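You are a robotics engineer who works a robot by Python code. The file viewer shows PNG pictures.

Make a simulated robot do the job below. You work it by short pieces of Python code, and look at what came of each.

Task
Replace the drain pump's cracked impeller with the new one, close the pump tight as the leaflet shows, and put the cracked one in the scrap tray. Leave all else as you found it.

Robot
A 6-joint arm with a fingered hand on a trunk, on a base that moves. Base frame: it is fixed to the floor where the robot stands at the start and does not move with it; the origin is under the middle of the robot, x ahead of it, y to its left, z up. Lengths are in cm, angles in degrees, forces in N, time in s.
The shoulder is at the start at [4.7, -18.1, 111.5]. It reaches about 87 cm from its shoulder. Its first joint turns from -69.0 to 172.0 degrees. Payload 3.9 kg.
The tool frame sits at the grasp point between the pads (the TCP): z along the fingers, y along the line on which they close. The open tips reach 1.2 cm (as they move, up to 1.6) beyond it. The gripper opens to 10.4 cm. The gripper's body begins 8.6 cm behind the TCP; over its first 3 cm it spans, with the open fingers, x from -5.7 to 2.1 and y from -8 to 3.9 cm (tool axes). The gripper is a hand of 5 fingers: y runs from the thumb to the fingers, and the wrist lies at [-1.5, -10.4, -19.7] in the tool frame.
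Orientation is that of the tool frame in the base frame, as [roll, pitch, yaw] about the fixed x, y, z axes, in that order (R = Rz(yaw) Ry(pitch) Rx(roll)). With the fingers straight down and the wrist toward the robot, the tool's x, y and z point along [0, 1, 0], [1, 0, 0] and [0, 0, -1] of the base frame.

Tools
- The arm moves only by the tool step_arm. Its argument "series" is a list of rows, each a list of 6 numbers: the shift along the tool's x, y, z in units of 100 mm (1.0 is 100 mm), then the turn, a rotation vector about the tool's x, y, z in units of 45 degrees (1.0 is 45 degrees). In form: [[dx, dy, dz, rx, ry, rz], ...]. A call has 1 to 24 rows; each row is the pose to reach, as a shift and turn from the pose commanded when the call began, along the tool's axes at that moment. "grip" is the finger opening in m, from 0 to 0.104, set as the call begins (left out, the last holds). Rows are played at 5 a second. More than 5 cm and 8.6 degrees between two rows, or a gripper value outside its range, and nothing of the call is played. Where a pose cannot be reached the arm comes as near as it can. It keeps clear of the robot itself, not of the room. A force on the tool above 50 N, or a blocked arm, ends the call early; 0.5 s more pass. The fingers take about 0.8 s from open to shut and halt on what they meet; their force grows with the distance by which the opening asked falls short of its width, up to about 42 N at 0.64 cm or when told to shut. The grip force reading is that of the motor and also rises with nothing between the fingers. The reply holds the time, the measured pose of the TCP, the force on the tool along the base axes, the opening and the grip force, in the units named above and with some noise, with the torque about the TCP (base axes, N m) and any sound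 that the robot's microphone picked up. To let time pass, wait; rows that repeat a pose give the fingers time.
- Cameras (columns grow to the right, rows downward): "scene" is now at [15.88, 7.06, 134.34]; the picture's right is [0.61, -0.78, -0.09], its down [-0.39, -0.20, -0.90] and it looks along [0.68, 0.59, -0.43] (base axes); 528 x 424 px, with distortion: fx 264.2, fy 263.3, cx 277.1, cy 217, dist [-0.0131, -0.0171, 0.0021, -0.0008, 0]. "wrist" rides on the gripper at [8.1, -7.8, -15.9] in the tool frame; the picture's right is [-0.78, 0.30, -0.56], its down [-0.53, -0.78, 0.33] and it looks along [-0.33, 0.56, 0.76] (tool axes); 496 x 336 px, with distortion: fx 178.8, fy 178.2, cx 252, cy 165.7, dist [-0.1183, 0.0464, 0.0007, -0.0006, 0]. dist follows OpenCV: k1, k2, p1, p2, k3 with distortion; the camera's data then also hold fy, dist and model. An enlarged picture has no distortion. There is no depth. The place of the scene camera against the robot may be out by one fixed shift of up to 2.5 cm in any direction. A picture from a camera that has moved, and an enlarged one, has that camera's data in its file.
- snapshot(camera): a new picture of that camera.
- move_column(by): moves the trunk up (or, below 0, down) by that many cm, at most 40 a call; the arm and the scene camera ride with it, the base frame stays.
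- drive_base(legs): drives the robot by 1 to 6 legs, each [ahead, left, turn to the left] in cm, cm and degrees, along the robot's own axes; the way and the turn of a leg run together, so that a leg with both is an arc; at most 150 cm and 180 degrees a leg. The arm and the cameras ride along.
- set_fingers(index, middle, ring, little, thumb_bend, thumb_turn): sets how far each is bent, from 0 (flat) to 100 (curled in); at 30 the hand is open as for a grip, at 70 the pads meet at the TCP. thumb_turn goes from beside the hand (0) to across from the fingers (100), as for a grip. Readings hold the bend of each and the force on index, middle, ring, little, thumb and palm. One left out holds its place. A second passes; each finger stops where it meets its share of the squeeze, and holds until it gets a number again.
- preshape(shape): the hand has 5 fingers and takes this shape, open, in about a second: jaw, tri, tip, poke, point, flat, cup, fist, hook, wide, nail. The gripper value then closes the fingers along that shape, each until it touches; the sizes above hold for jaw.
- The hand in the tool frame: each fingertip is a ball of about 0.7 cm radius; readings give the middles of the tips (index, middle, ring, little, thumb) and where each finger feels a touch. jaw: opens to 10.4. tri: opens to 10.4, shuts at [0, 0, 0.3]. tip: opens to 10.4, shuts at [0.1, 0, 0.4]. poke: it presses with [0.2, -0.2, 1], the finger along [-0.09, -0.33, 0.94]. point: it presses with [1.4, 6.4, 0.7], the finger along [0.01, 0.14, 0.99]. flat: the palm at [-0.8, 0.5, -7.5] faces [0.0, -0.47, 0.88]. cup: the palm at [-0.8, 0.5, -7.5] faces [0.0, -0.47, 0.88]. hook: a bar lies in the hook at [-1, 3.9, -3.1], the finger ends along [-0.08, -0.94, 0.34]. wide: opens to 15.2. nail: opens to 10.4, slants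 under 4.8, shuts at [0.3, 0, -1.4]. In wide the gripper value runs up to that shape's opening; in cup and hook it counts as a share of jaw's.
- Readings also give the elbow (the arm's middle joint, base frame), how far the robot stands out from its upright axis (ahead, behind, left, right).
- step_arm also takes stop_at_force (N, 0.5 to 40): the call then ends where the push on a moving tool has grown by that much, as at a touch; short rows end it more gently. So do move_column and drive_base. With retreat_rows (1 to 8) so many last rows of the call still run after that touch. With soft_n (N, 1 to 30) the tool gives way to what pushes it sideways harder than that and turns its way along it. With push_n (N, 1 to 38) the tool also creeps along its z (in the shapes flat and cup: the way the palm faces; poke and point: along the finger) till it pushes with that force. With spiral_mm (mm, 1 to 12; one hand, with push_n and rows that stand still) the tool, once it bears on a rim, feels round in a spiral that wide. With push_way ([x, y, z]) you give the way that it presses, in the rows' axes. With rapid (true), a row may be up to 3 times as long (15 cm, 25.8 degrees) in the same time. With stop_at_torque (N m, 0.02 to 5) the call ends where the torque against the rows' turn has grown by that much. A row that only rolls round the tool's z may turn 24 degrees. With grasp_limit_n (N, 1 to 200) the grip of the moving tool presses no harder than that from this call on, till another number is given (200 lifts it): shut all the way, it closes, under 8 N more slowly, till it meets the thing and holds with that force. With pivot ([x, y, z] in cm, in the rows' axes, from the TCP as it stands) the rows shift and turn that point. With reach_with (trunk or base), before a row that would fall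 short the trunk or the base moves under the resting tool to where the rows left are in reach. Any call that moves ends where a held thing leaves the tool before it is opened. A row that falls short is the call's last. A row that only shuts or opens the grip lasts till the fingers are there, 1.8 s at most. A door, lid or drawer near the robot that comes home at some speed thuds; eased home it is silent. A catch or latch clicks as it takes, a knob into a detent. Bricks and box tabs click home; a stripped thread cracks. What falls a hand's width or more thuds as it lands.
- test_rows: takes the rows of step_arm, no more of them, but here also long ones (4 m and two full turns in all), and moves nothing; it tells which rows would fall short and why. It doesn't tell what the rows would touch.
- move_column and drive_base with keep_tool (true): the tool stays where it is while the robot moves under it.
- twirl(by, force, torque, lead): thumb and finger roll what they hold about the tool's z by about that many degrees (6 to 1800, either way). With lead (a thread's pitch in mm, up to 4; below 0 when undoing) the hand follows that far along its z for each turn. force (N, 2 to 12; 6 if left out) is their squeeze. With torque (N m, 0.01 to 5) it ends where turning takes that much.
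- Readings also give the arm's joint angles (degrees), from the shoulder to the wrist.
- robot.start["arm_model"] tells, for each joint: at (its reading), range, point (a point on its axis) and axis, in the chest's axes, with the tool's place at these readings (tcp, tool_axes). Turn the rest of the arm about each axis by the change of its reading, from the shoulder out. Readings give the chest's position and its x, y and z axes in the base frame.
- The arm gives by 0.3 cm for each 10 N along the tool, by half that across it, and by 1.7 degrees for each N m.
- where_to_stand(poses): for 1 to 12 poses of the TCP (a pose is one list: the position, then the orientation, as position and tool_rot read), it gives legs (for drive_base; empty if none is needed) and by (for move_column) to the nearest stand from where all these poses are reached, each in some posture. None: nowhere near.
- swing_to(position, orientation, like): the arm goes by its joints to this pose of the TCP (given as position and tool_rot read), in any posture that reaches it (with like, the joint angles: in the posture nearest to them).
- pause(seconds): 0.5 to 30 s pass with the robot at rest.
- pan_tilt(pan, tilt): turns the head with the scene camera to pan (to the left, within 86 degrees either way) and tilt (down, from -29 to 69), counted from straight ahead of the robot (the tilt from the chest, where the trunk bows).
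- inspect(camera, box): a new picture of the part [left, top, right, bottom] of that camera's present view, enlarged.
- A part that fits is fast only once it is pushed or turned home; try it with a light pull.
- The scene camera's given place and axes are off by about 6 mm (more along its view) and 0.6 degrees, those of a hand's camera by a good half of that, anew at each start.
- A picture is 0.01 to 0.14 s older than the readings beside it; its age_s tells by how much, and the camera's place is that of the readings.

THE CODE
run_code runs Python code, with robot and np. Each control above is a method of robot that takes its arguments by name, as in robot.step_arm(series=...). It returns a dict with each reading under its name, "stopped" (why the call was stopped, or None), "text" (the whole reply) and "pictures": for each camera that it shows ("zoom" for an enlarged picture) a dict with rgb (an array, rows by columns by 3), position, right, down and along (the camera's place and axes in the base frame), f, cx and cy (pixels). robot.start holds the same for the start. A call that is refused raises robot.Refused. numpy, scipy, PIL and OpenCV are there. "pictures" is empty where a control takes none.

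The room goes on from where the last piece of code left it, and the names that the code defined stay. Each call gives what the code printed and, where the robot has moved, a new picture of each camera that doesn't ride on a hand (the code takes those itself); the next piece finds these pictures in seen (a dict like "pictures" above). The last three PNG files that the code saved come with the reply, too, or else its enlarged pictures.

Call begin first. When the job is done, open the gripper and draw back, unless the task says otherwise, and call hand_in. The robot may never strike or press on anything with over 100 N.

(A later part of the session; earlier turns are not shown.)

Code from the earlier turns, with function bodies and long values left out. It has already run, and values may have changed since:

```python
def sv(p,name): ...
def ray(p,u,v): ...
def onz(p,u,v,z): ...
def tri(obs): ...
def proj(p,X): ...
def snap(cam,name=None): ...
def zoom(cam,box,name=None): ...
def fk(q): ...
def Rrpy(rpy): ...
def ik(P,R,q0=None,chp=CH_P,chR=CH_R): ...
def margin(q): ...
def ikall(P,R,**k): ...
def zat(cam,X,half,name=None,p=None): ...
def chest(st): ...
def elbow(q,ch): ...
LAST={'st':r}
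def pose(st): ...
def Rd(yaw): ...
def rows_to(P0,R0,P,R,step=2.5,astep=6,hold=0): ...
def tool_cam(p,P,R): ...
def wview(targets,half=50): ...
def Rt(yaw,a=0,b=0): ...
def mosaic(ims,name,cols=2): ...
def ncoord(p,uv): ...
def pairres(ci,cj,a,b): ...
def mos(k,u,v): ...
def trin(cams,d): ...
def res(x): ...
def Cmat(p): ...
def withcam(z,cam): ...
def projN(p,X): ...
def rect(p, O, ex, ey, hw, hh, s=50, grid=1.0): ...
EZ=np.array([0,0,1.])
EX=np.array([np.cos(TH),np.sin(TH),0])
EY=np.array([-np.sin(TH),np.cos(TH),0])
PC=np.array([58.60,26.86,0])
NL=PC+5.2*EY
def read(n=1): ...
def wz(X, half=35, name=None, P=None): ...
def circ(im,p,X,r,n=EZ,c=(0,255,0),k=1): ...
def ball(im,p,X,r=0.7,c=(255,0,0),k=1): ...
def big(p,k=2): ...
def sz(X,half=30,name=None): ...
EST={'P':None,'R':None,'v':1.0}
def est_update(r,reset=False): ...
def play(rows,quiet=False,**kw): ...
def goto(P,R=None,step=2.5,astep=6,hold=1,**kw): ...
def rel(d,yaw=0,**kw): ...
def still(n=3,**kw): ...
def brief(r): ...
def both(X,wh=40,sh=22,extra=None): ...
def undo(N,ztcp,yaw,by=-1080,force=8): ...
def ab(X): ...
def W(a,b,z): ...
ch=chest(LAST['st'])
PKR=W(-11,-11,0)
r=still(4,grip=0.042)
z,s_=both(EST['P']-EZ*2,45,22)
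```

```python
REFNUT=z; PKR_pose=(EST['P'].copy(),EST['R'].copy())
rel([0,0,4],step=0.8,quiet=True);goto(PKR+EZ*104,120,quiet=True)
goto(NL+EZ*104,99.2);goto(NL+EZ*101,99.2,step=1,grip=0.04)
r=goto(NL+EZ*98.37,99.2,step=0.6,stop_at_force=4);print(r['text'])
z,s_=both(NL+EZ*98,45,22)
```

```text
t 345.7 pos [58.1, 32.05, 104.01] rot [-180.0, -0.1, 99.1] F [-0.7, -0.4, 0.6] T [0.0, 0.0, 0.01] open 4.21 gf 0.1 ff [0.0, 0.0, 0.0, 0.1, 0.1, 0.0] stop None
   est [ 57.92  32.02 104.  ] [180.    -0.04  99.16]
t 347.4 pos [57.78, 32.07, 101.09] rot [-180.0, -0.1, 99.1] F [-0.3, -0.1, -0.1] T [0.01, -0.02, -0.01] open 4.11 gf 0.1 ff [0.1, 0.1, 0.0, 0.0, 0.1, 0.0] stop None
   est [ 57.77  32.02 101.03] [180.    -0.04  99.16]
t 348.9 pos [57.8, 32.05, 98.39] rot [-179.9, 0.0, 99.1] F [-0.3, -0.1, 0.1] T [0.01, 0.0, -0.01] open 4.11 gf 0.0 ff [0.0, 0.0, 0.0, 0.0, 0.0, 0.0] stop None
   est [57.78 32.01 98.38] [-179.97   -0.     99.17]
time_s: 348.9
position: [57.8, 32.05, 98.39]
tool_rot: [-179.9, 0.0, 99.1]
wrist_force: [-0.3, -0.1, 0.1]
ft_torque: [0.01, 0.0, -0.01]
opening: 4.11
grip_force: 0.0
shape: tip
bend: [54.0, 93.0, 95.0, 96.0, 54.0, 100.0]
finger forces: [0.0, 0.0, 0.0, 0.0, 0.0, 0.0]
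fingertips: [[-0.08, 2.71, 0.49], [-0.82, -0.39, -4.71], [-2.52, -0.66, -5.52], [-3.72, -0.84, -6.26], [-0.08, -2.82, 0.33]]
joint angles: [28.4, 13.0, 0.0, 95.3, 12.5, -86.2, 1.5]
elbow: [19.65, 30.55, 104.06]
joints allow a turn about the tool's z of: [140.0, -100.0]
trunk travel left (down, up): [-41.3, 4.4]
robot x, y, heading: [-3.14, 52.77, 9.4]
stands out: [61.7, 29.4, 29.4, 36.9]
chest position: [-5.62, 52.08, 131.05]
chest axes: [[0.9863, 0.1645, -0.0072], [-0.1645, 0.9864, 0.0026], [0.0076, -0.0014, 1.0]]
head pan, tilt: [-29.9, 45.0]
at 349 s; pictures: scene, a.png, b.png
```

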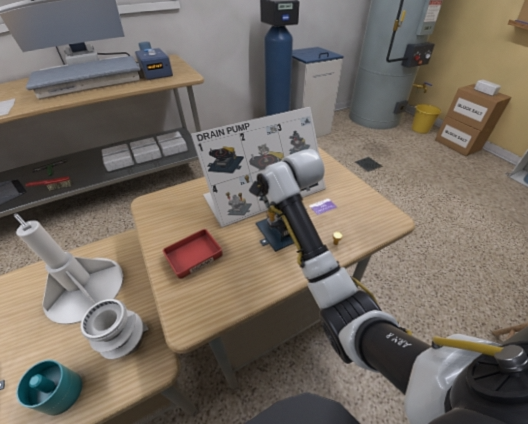

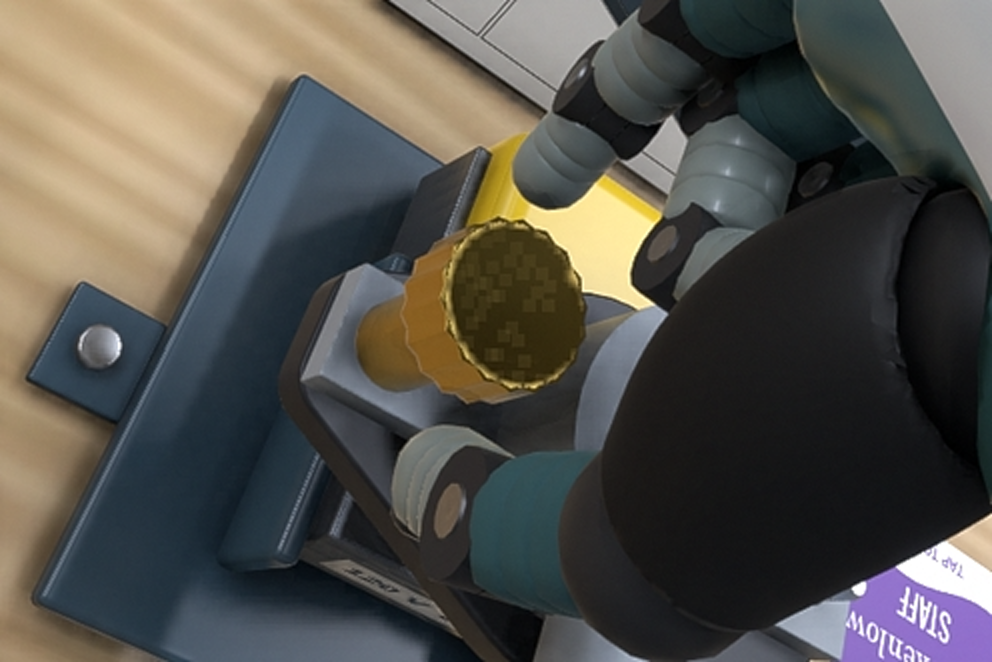

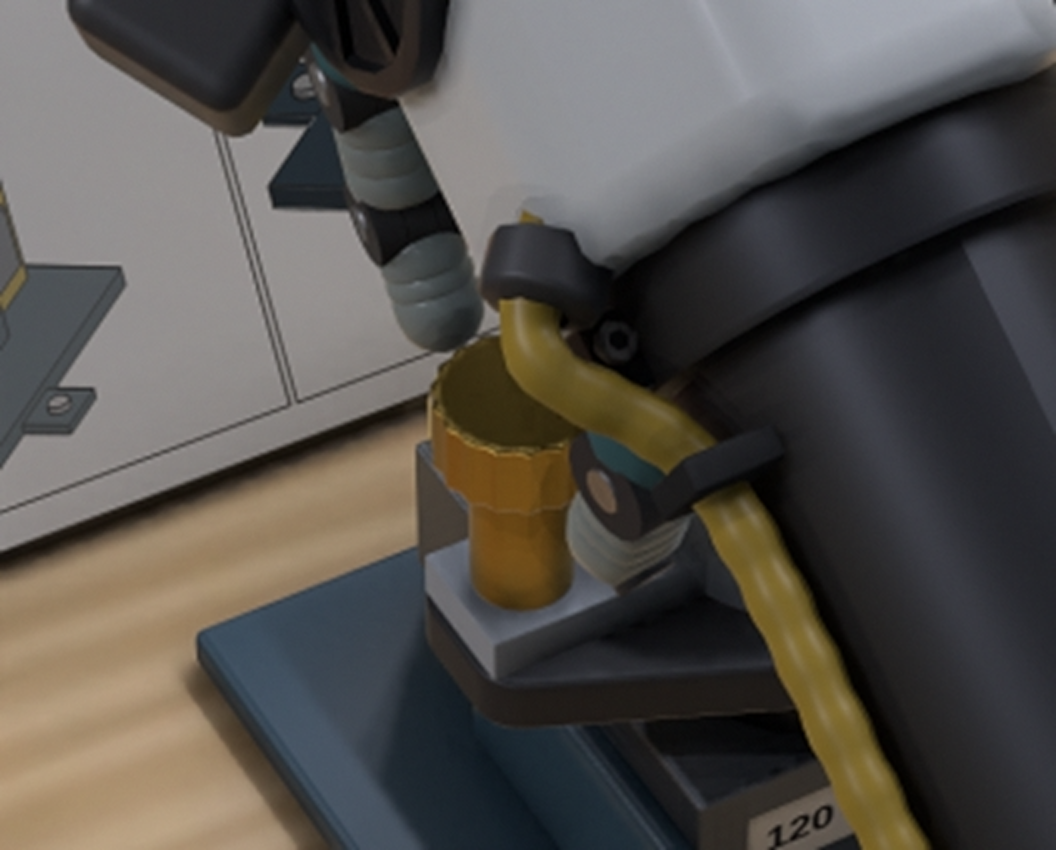

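```python
def turn_to(N,zt,yaw,astep=7.5,**kw): return goto(N+EZ*zt,yaw,astep=astep,**kw)
still(3,grip=0.034,quiet=True)
r=turn_to(NL,98.37,144,stop_at_force=3);z,s_=both(NL+EZ*98,45,22)
r=turn_to(NL,98.37,56,stop_at_force=3)
r=still(4,grip=0.0,grasp_limit_n=12)
def Tz(n=6): return np.mean([robot.pause(seconds=0.5)['ft_torque'] for i in range(n)],0)
print(Tz())
for y in (59,62,66,72,80,90,105):
    r=turn_to(NL,98.37,y,quiet=True);print(y,Tz(),r['wrist_force'],r['finger forces'],r['fingertips'][0],r['fingertips'][4])
```

```text
t 352.4 pos [57.81, 31.95, 98.49] rot [180.0, 0.2, 144.2] F [0.2, 0.1, 0.0] T [0.01, 0.0, -0.02] open 3.58 gf 0.0 ff [0.1, 0.0, 0.0, 0.0, 0.1, 0.1] stop None
   est [57.78 31.98 98.4 ] [180.     0.05 144.05]
t 355.9 pos [57.65, 31.84, 98.4] rot [179.6, -0.2, 56.0] F [0.4, -0.6, 0.4] T [-0.01, -0.01, 0.03] open 3.58 gf 0.0 ff [0.1, 0.1, 0.1, 0.1, 0.1, 0.1] stop None
   est [57.74 31.96 98.38] [179.91  -0.05  56.  ]
t 357.6 pos [57.62, 31.81, 98.37] rot [179.6, -0.1, 56.0] F [-1.0, -0.7, -1.0] T [-0.04, 0.02, 0.0] open 2.15 gf 11.8 ff [10.2, 0.1, 0.1, 0.0, 10.8, 0.0] stop None
   > mean force: [0.0, -0.17, 0.01]
   > touch: [[0.06, 1.31, 0.44], -, -, -, [0.08, -1.33, 0.3]]
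   est [57.72 31.93 98.38] [179.84  -0.06  56.  ]
[-0.01 -0.01 -0.02]
59 [-0.02 -0.   -0.04] [-2.4, -1.5, -0.9] [9.9, 0.0, 0.0, 0.1, 10.8, 0.0] [0.11, 1.73, 0.39] [0.11, -1.9, 0.29]
62 [-0.02 -0.   -0.04] [-2.8, -2.1, 0.2] [10.1, 0.0, 0.0, 0.1, 10.8, 0.1] [0.11, 1.73, 0.39] [0.11, -1.84, 0.35]
66 [-0.01 -0.03 -0.05] [-1.4, -2.2, 0.9] [10.1, 0.0, 0.1, 0.1, 10.9, 0.1] [0.11, 1.73, 0.39] [-0.02, -1.78, 0.3]
72 [-0.02 -0.02 -0.04] [-2.6, -3.1, 0.1] [9.7, 0.1, 0.1, 0.0, 11.3, 0.0] [0.11, 1.73, 0.39] [0.01, -1.92, 0.35]
80 [-0.03 -0.02 -0.01] [-1.9, -4.2, -0.3] [9.5, 0.0, 0.0, 0.0, 11.6, 0.0] [0.11, 1.73, 0.39] [0.06, -1.93, 0.26]
90 [-0.    0.   -0.02] [-2.7, -5.8, 1.4] [9.3, 0.0, 0.0, 0.1, 12.3, 0.0] [0.11, 1.73, 0.39] [0.07, -1.9, 0.25]
105 [-0.01  0.01 -0.01] [-1.6, -3.4, 1.8] [10.2, 0.0, 0.1, 0.1, 11.6, 0.0] [0.11, 1.73, 0.39] [0.07, -1.9, 0.25]
at 387 s; pictures: scene, a.png, b.png
```

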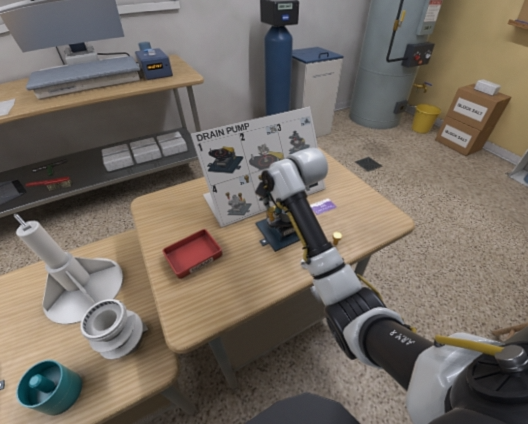

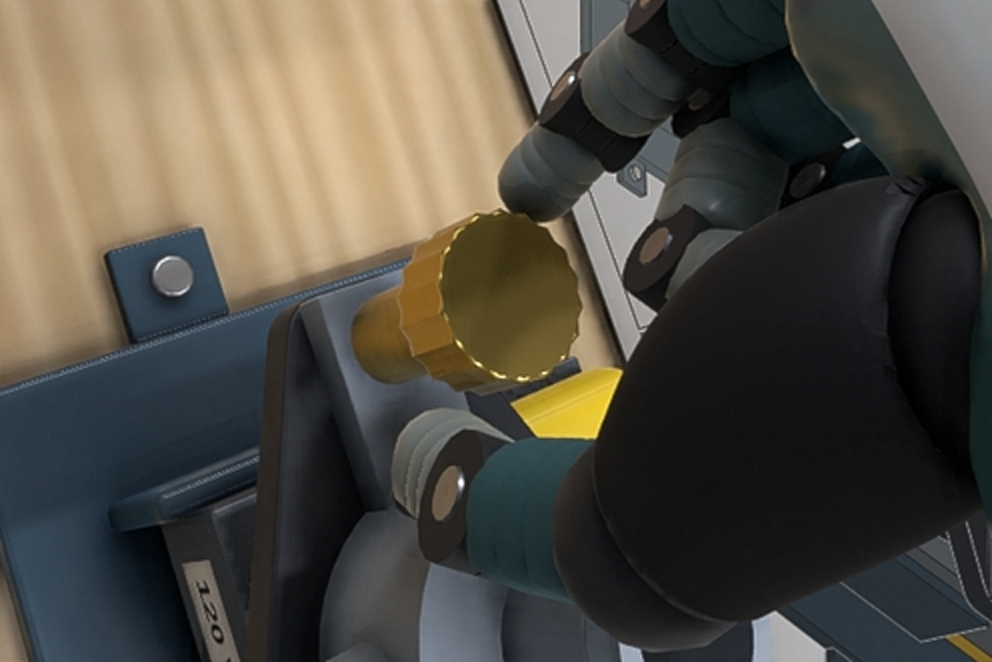

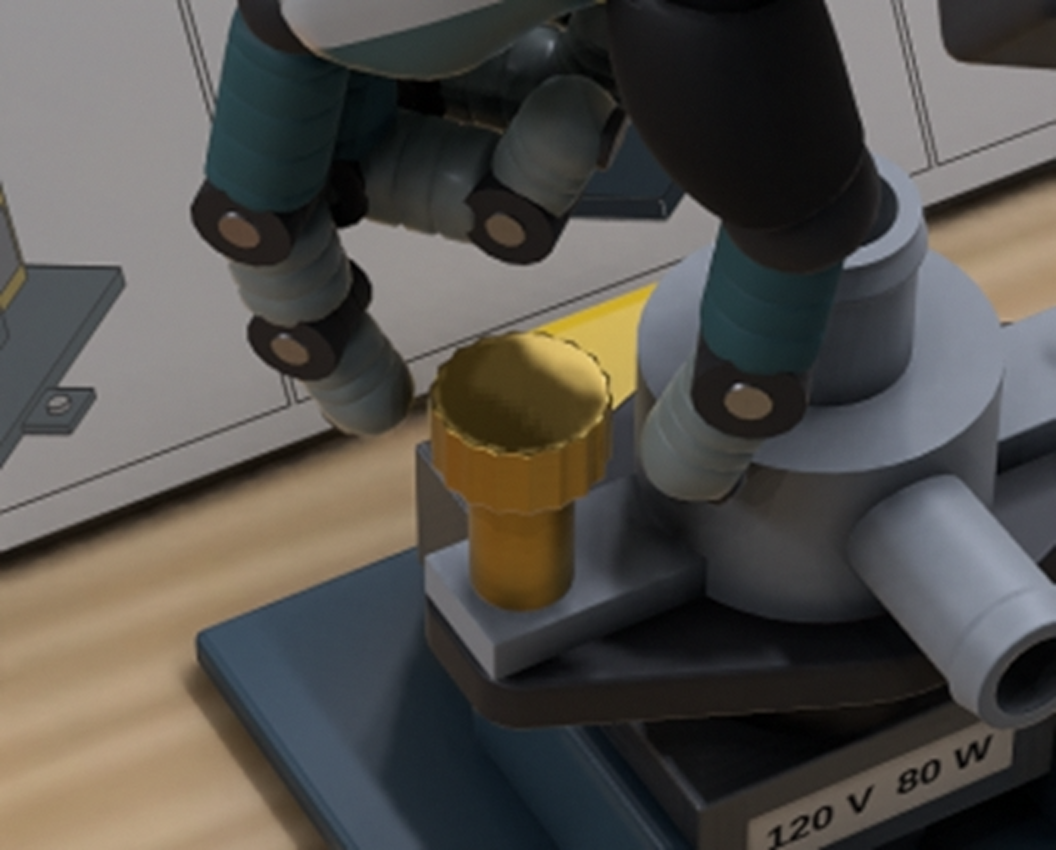

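```python
def spin(deg,dz=0,astep=8,hold=1,**kw):
    # deg: ccw seen from above; dz up
    n=int(np.ceil(abs(deg)/astep))
    rows=[[0,0,-dz*i/n/10,0,0,-deg*i/n/45] for i in range(1,n+1)]
    return play(rows+[rows[-1]]*hold,**kw)
still(3,grip=0.034,quiet=True)
r=turn_to(NL,98.39,100,quiet=True)
r=spin(-44,quiet=True)
totL=49
for k in range(8):
    r=still(3,grip=0.0,grasp_limit_n=8,quiet=True)
    r=spin(88,0.0244,quiet=True);totL+=88
    print(k,r['position'],r['tool_rot'][2],r['wrist_force'],r['ft_torque'][2],r['opening'],r['stopped'])
    r=still(2,grip=0.034,quiet=True)
    if k<7: r=spin(-88,quiet=True)
sB=sz(NL+EZ*97.5,14)
mosaic([rect(p,NL+EZ*97,-EY,EZ,2.5,4.5,100,0.5) for p in (s_,sB)],'a.png');print(totL)
```

```text
0 [57.67, 32.17, 98.35] 144.1 [-6.8, 3.4, 1.2] -0.04 2.08 None
1 [57.65, 32.23, 98.35] 144.3 [-4.4, 1.4, -0.8] -0.03 2.1 None
2 [57.73, 32.2, 98.47] 144.1 [-5.8, 2.6, 0.2] -0.02 2.28 None
3 [57.63, 32.2, 98.23] 144.2 [-4.5, 0.3, -0.2] -0.03 2.09 None
4 [57.77, 32.3, 98.42] 144.2 [-4.7, 0.8, 0.2] -0.04 1.89 None
5 [57.68, 32.2, 98.41] 144.4 [-2.7, 0.2, -0.4] 0.01 2.02 None
6 [57.74, 32.15, 98.48] 144.2 [-6.3, 1.8, -0.1] -0.04 2.02 None
7 [57.63, 32.23, 98.46] 144.0 [-3.9, 0.7, 0.0] 0.0 2.11 None
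753
at 462 s; pictures: scene, a.png
```

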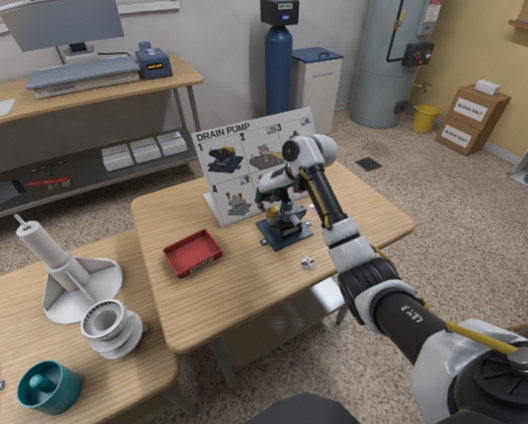

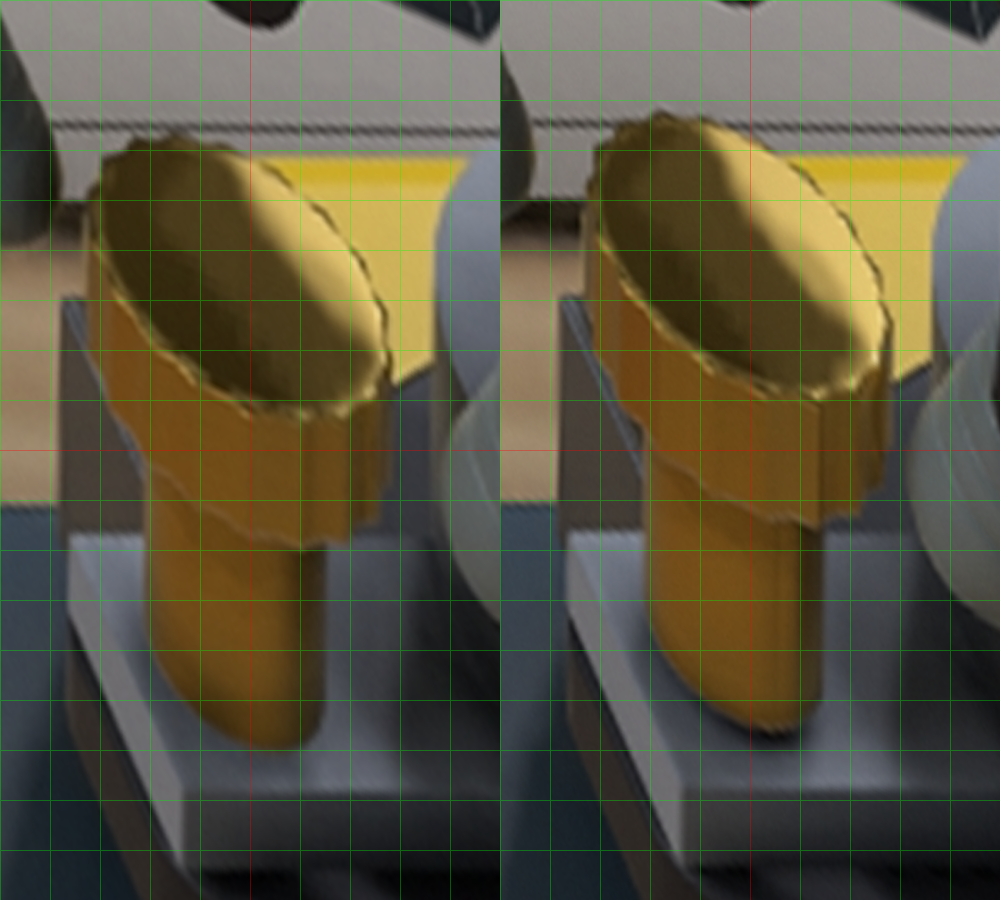

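```python
rel([-0.07,-0.05,0.03],quiet=True)
for k in range(9):
    r=spin(-88,quiet=True)
    r=still(3,grip=0.0,grasp_limit_n=8,quiet=True)
    r=spin(88,0.0244,hold=3,quiet=True);totL+=88
    print(k,r['position'],r['tool_rot'][2],r['mean force'],r['ft_torque'][2],r['opening'],r['stopped'])
    r=still(2,grip=0.034,quiet=True)
sB=sz(NL+EZ*97.5,14)
mosaic([rect(p,NL+EZ*97,-EY,EZ,2.5,4.5,100,0.5) for p in (s_,sB)],'a.png');print(totL)
```

```text
0 [57.78, 32.26, 98.58] 144.2 [-2.71, -0.21, 0.34] -0.02 1.97 None
1 [57.71, 32.13, 98.59] 144.3 [-3.24, 0.72, -0.03] -0.04 1.9 None
2 [57.68, 32.22, 98.47] 144.2 [-3.29, 1.59, 0.12] -0.03 2.16 None
3 [57.79, 32.16, 98.59] 144.1 [-3.51, 0.91, -0.39] -0.05 2.08 None
4 [57.59, 32.18, 98.66] 144.1 [-3.36, 1.59, 0.01] -0.01 2.25 None
5 [57.66, 32.15, 98.6] 144.2 [-3.01, -0.31, 0.06] -0.04 2.19 None
6 [57.72, 32.11, 98.72] 144.1 [-3.39, 0.48, -0.09] -0.02 2.03 None
7 [57.63, 32.14, 98.59] 144.1 [-2.73, 0.1, 0.22] -0.06 2.04 None
8 [57.78, 32.12, 98.77] 144.3 [-1.52, -0.33, 0.01] 0.01 2.31 None
1545
at 543 s; pictures: scene, a.png
```

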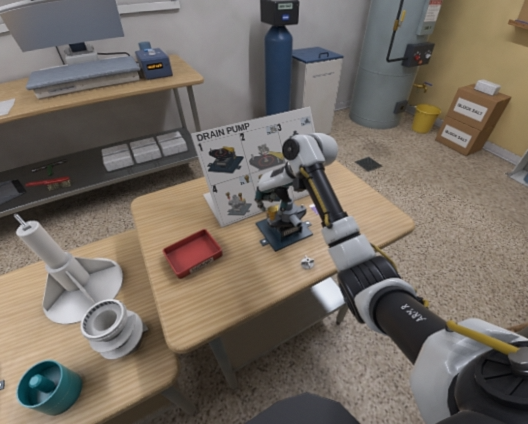

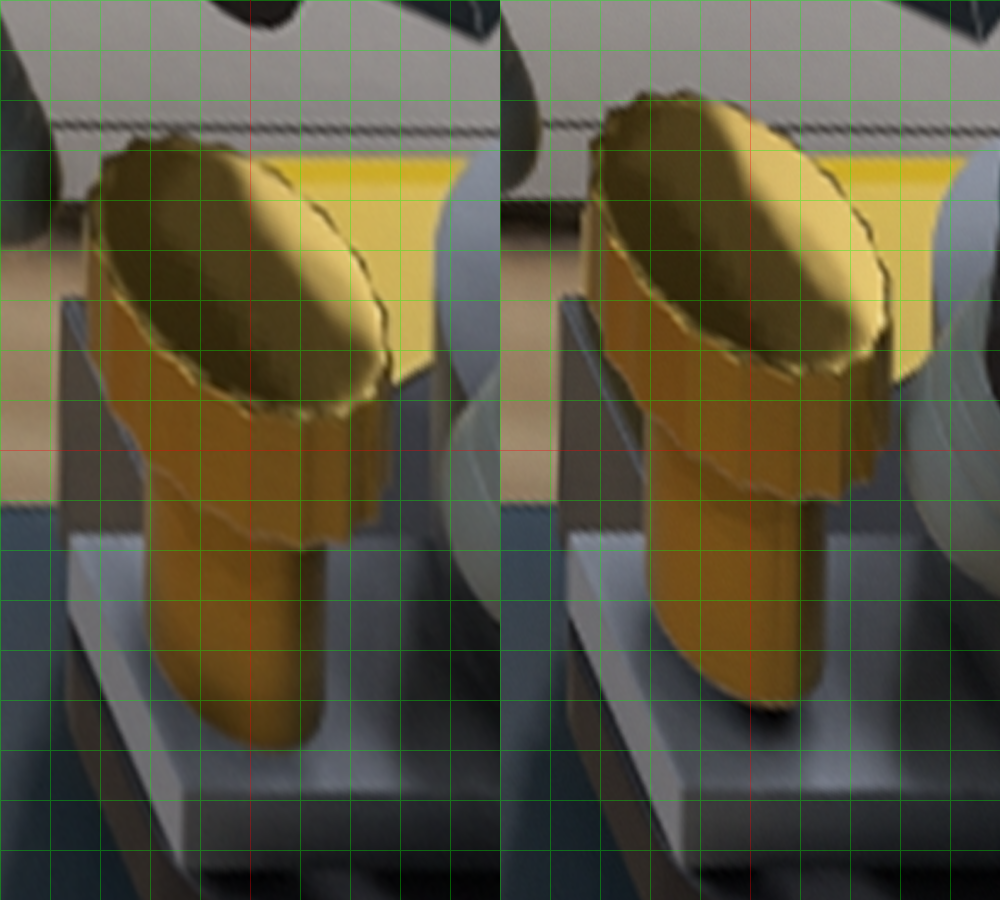

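```python
rel([-0.04,-0.03,0.02],quiet=True)
for k in range(5):
    r=spin(-88,quiet=True)
    r=still(3,grip=0.0,grasp_limit_n=8,quiet=True)
    r=spin(88,0.0244,hold=3,quiet=True);totL+=88
    print(k,r['position'],r['tool_rot'][2],r['mean force'],r['opening'],r['stopped'])
    r=rel([0,0,0.25],step=0.1,hold=5,quiet=True);print('  pull',r['mean force'],r['stopped'])
    if r['mean force'][2]>-1.6: break
    rel([0,0,-0.25],quiet=True)
    r=still(2,grip=0.034,quiet=True)
sB=sz(NL+EZ*97.5,14)
mosaic([rect(p,NL+EZ*97,-EY,EZ,2.5,4.5,100,0.5) for p in (s_,sB)],'a.png');print(totL)
```

```text
0 [57.74, 32.07, 98.78] 144.1 [-1.69, -0.94, -0.24] 2.06 None
  pull [-1.74, -1.56, -1.15] None
1633
at 553 s; pictures: scene, a.png
```

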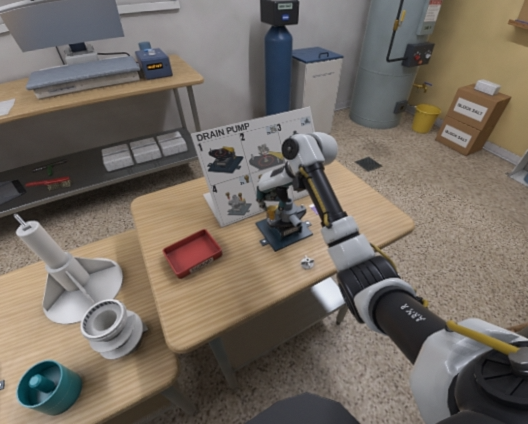

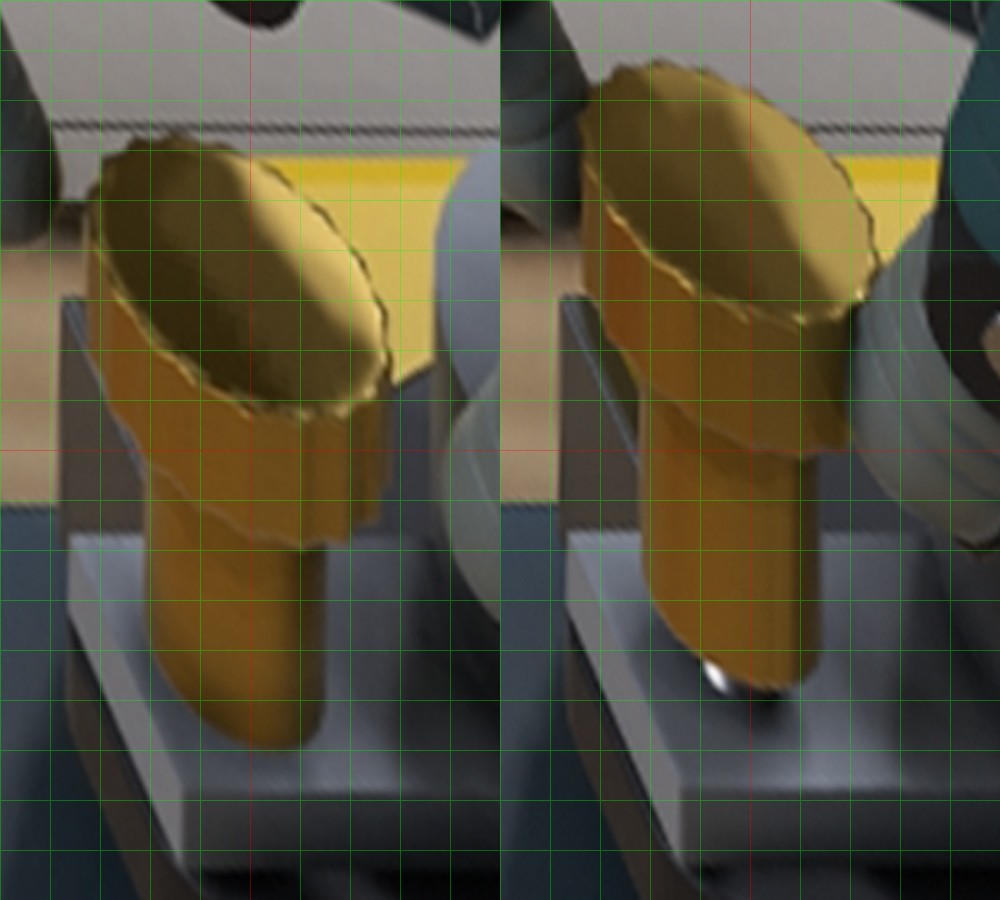

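```python
r=rel([-0.12,-0.12,-0.1],step=0.1,hold=5)
r=rel([0,0,1.0],step=0.2,hold=3);r=rel([0,0,3.3],step=0.6)
def nutov(P,R,d=(0,0,0)):
    def f(im,p):
        ax=R[:,2];c=P+R@np.array(d)
        circ(im,p,c-0.28*ax,1.3,ax,k=2);circ(im,p,c+3.42*ax,0.77,ax,k=2)
    return f
z,s_=both(EST['P']-EZ*2,45,22,nutov(*pose(r)))
```

```text
t 554.6 pos [57.6, 32.02, 98.84] rot [179.9, -0.1, 144.0] F [-0.5, 0.4, -0.6] T [0.0, 0.01, 0.03] open 1.91 gf 7.8 ff [8.1, 0.1, 0.1, 0.0, 7.9, 0.0] stop None
   > mean force: [-0.16, 0.13, -0.81]
   > touch: [[-0.04, 1.41, 0.35], -, -, -, [-0.13, -1.28, 0.3]]
   est [57.61 31.96 98.85] [-179.99   -0.09  144.06]
t 556.3 pos [57.65, 31.85, 99.92] rot [179.9, 0.0, 144.0] F [0.1, 0.5, -1.3] T [-0.01, 0.02, 0.01] open 1.92 gf 8.0 ff [7.7, 0.0, 0.0, 0.1, 7.7, 0.0] stop None
   > mean force: [-0.02, 0.02, -0.73]
   > touch: [[-0.02, 1.37, 0.43], -, -, -, [-0.04, -1.19, 0.31]]
   est [57.62 31.93 99.86] [179.99  -0.07 144.05]
t 557.9 pos [57.63, 32.06, 103.15] rot [179.9, 0.0, 144.0] F [0.0, 0.3, -1.3] T [-0.03, 0.06, -0.03] open 1.92 gf 8.0 ff [7.6, 0.0, 0.0, 0.0, 7.7, 0.0] stop None
   > touch: [[-0.08, 1.41, 0.44], -, -, -, [-0.01, -1.18, 0.3]]
   est [ 57.62  31.97 103.16] [179.97  -0.05 144.04]
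at 558 s; pictures: scene, a.png, b.png
```

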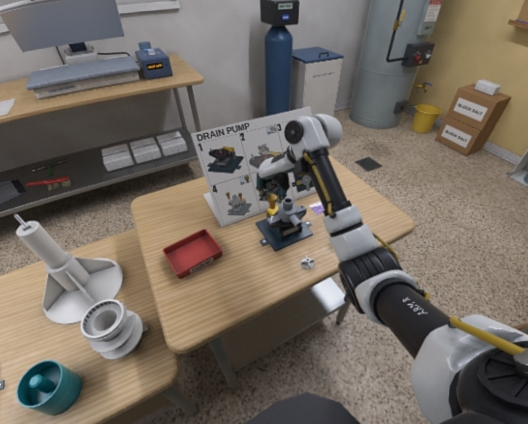

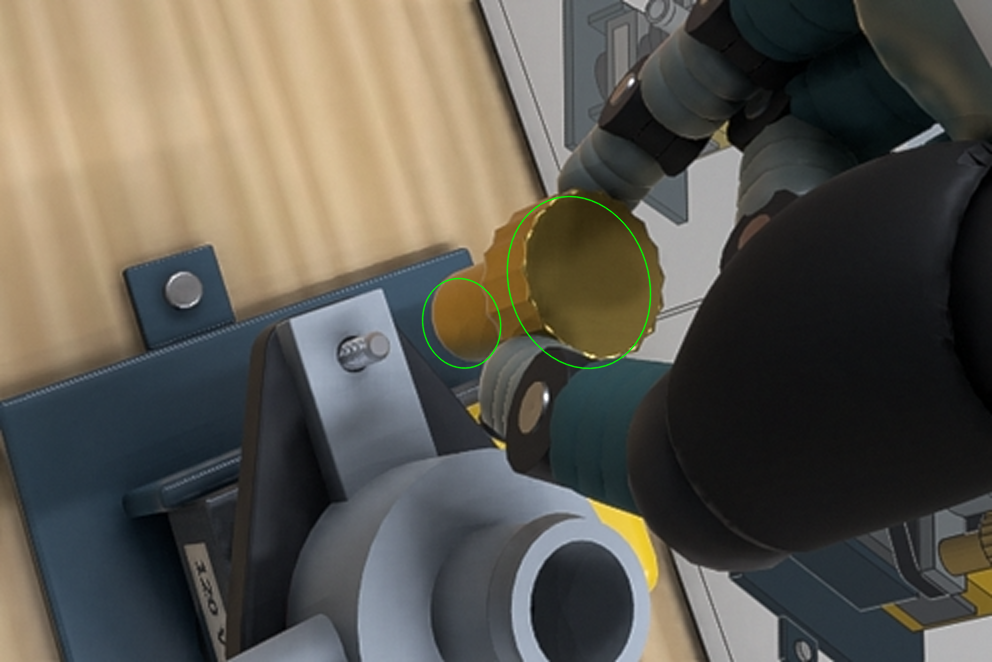

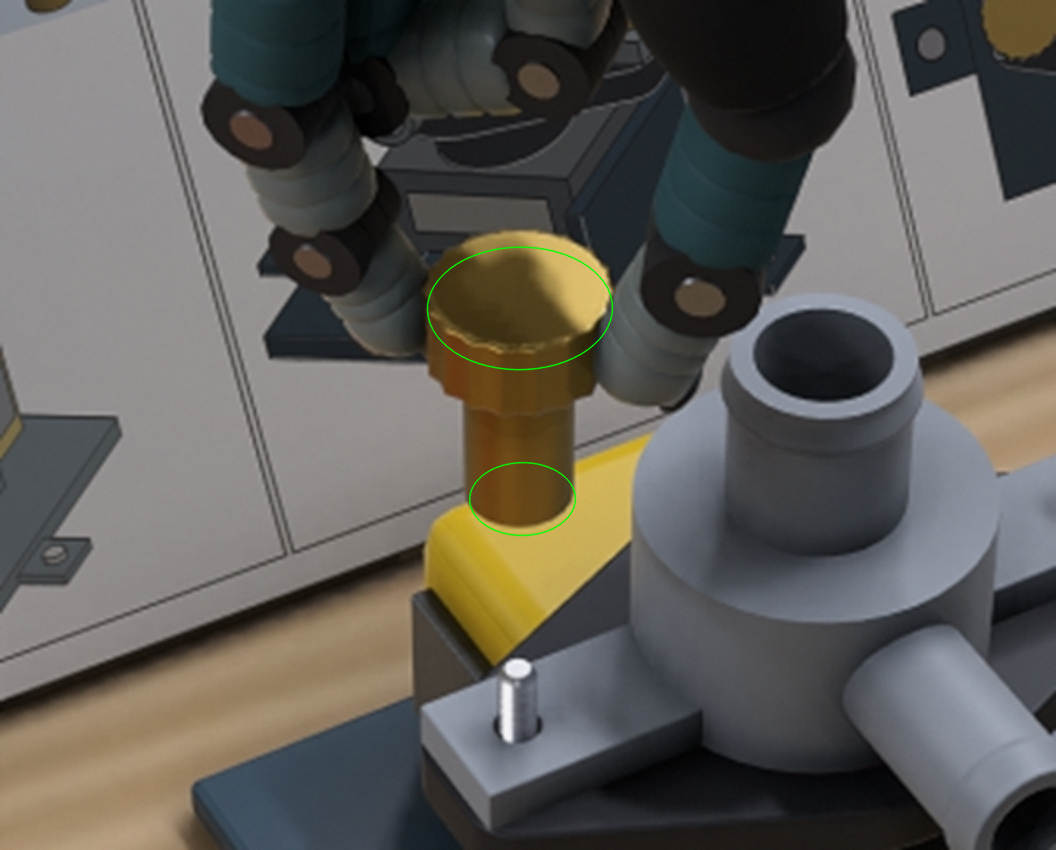

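```python
ZSTUDL=(z,s_)
PKL=W(-10,12,0)
goto(PKL+EZ*103.2,140,step=2,astep=4,quiet=True);goto(PKL+EZ*90.6,140,step=2,quiet=True)
r=rel([0,0,-1.6],step=0.08,hold=0,stop_at_force=2.5)
r=still(5)
z,s_=both(EST['P']-EZ*2,45,22,nutov(*pose(r)))
```

```text
t 566.0 pos [46.84, 37.11, 89.48] rot [179.8, 0.1, 139.9] F [0.9, -0.4, 0.2] T [-0.01, 0.0, -0.03] open 1.99 gf 7.8 ff [7.5, 0.0, 0.1, 0.0, 7.7, 0.0] stop stopped in row 18: the force on the tool changed by as much as was asked; the commanded pose now lies on the row's line, as far along as the tool got
   > touch: [[0.0, 1.36, 0.45], -, -, -, [-0.06, -1.22, 0.24]]
   > stopped in row 18: the force on the tool changed by as much as was asked; the commanded pose now lies on the row's line, as far along as the tool got
   est [46.84 37.11 89.48] [179.8   0.1 139.9]
t 567.1 pos [46.85, 37.13, 89.49] rot [179.8, 0.1, 139.9] F [-0.2, -0.3, -0.5] T [0.01, -0.01, 0.0] open 1.99 gf 8.3 ff [7.5, 0.0, 0.0, 0.0, 7.7, 0.0] stop None
   > mean force: [0.01, -0.23, -0.47]
   > touch: [[0.02, 1.39, 0.47], -, -, -, [-0.03, -1.25, 0.29]]
   est [46.85 37.12 89.49] [179.8   0.1 139.9]
at 568 s; pictures: scene, a.png, b.png
```

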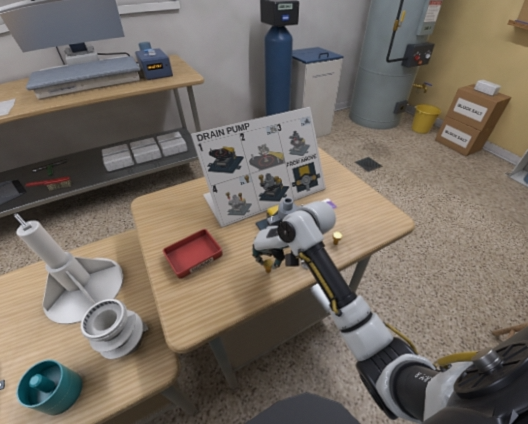

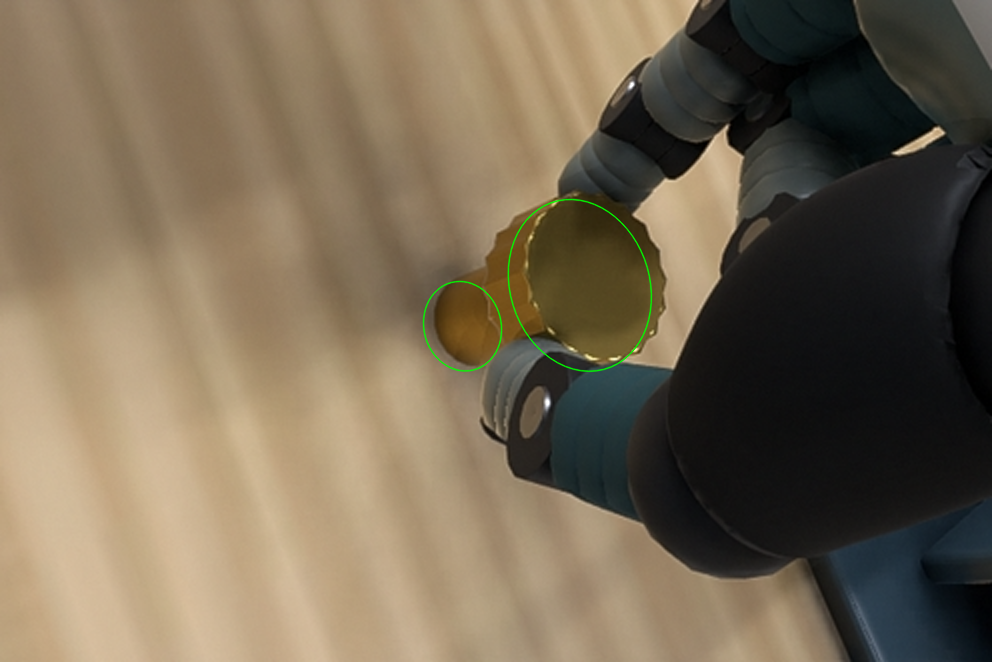

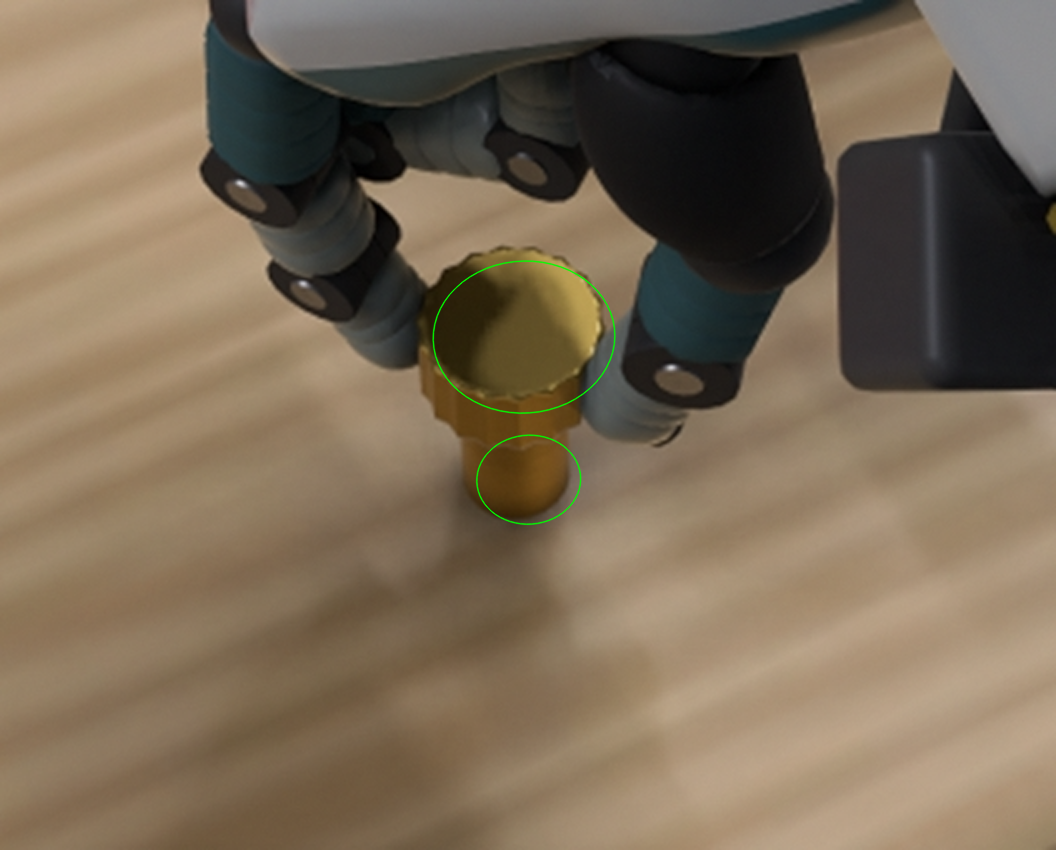

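```python
r=rel([0,0,-0.05],hold=6)
r=still(4,grip=0.029,quiet=True);r=still(4,grip=0.042,quiet=True)
z,s_=both(EST['P']-EZ*2,45,22,nutov(*pose(r)));PKL_pose=(EST['P'].copy(),EST['R'].copy());REFNUTL=z
rel([0,0,4],step=0.8,quiet=True);r=goto(PKL+EZ*106,120)
```

```text
t 569.1 pos [46.83, 37.08, 89.46] rot [179.8, 0.1, 139.9] F [0.2, 0.1, 1.2] T [0.01, -0.02, -0.03] open 1.99 gf 8.1 ff [8.1, 0.1, 0.0, 0.1, 7.5, 0.0] stop None
   > mean force: [0.51, 0.33, 0.55]
   > touch: [[0.03, 1.4, 0.44], -, -, -, [0.05, -1.22, 0.34]]
   est [46.84 37.11 89.44] [179.8   0.1 139.9]
t 581.1 pos [47.06, 37.15, 105.92] rot [-179.9, 0.1, 120.0] F [-0.4, -1.0, 0.5] T [-0.02, 0.0, 0.01] open 3.78 gf 0.0 ff [0.1, 0.0, 0.1, 0.0, 0.0, 0.0] stop None
   est [ 46.9   37.12 105.97] [-179.96    0.04  120.  ]
at 581 s; pictures: scene, a.png, b.png
```

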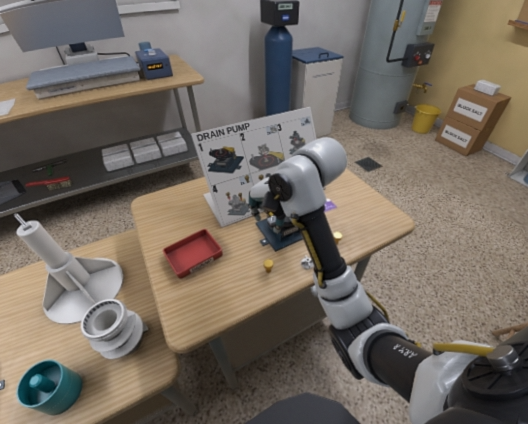

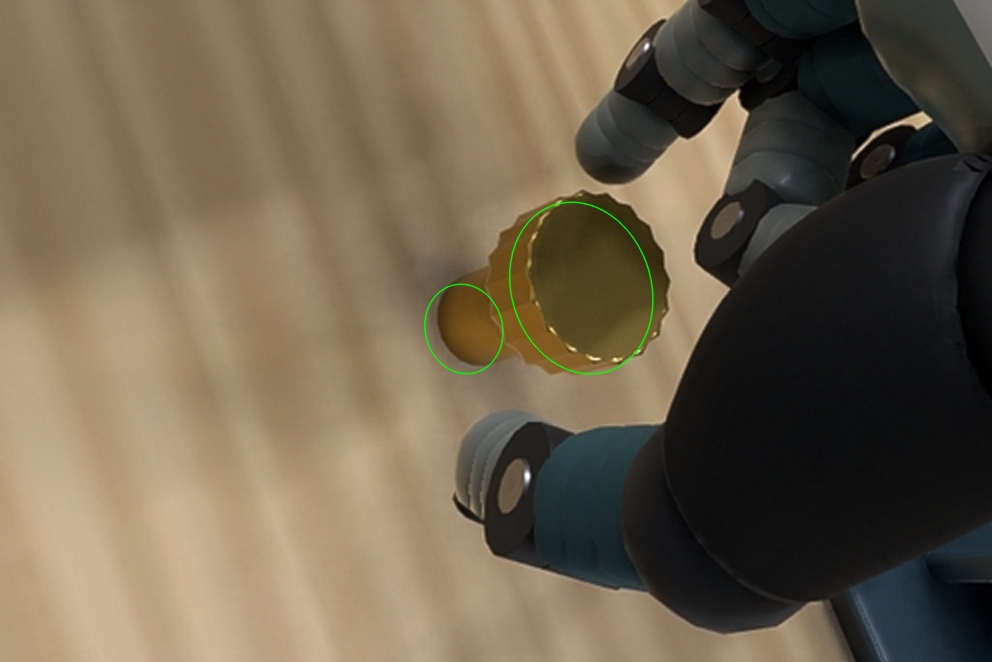

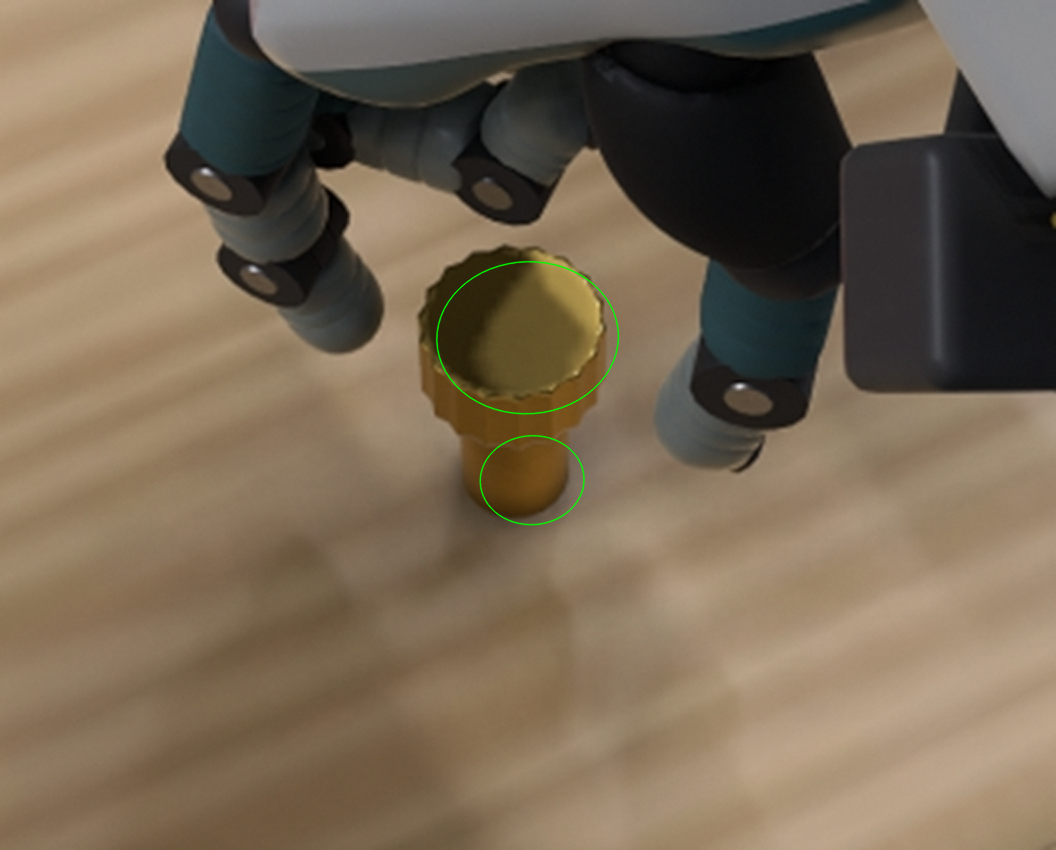

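```python
r=goto(W(0,-4,104.5),99.2,quiet=True)
zc1=wz(W(0,0,96),50,'c.png')
r=robot.preshape(shape='tri');print(r['fingertips'])
r=goto(W(0,0,103),99.2,grip=0.045);print(r['fingertips'])
def tipov(im,p):
    P,R=pose(LAST['st'])
    for t in LAST['st']['fingertips']: ball(im,p,P+R@np.array(t),k=2)
z,s_=both(W(0,0,100),50,28,tipov)
```

```text
[[0.83, 5.87, 0.34], [-0.87, 5.44, 0.43], [-2.48, -0.64, -5.59], [-3.61, -0.78, -6.23], [0.02, -5.9, 0.25]]
t 586.1 pos [58.61, 26.74, 102.96] rot [180.0, 0.0, 99.1] F [0.3, -0.7, -0.3] T [0.0, -0.02, 0.0] open 4.44 gf 0.0 ff [0.1, 0.0, 0.0, 0.0, 0.1, 0.0] stop None
   est [ 58.6   26.82 102.99] [180.     0.    99.16]
[[0.91, 2.66, 0.45], [-0.94, 3.02, 0.38], [-2.59, -0.74, -5.65], [-3.61, -0.78, -6.23], [-0.04, -2.83, 0.3]]
at 587 s; pictures: scene, c.png, a.png, b.png
```

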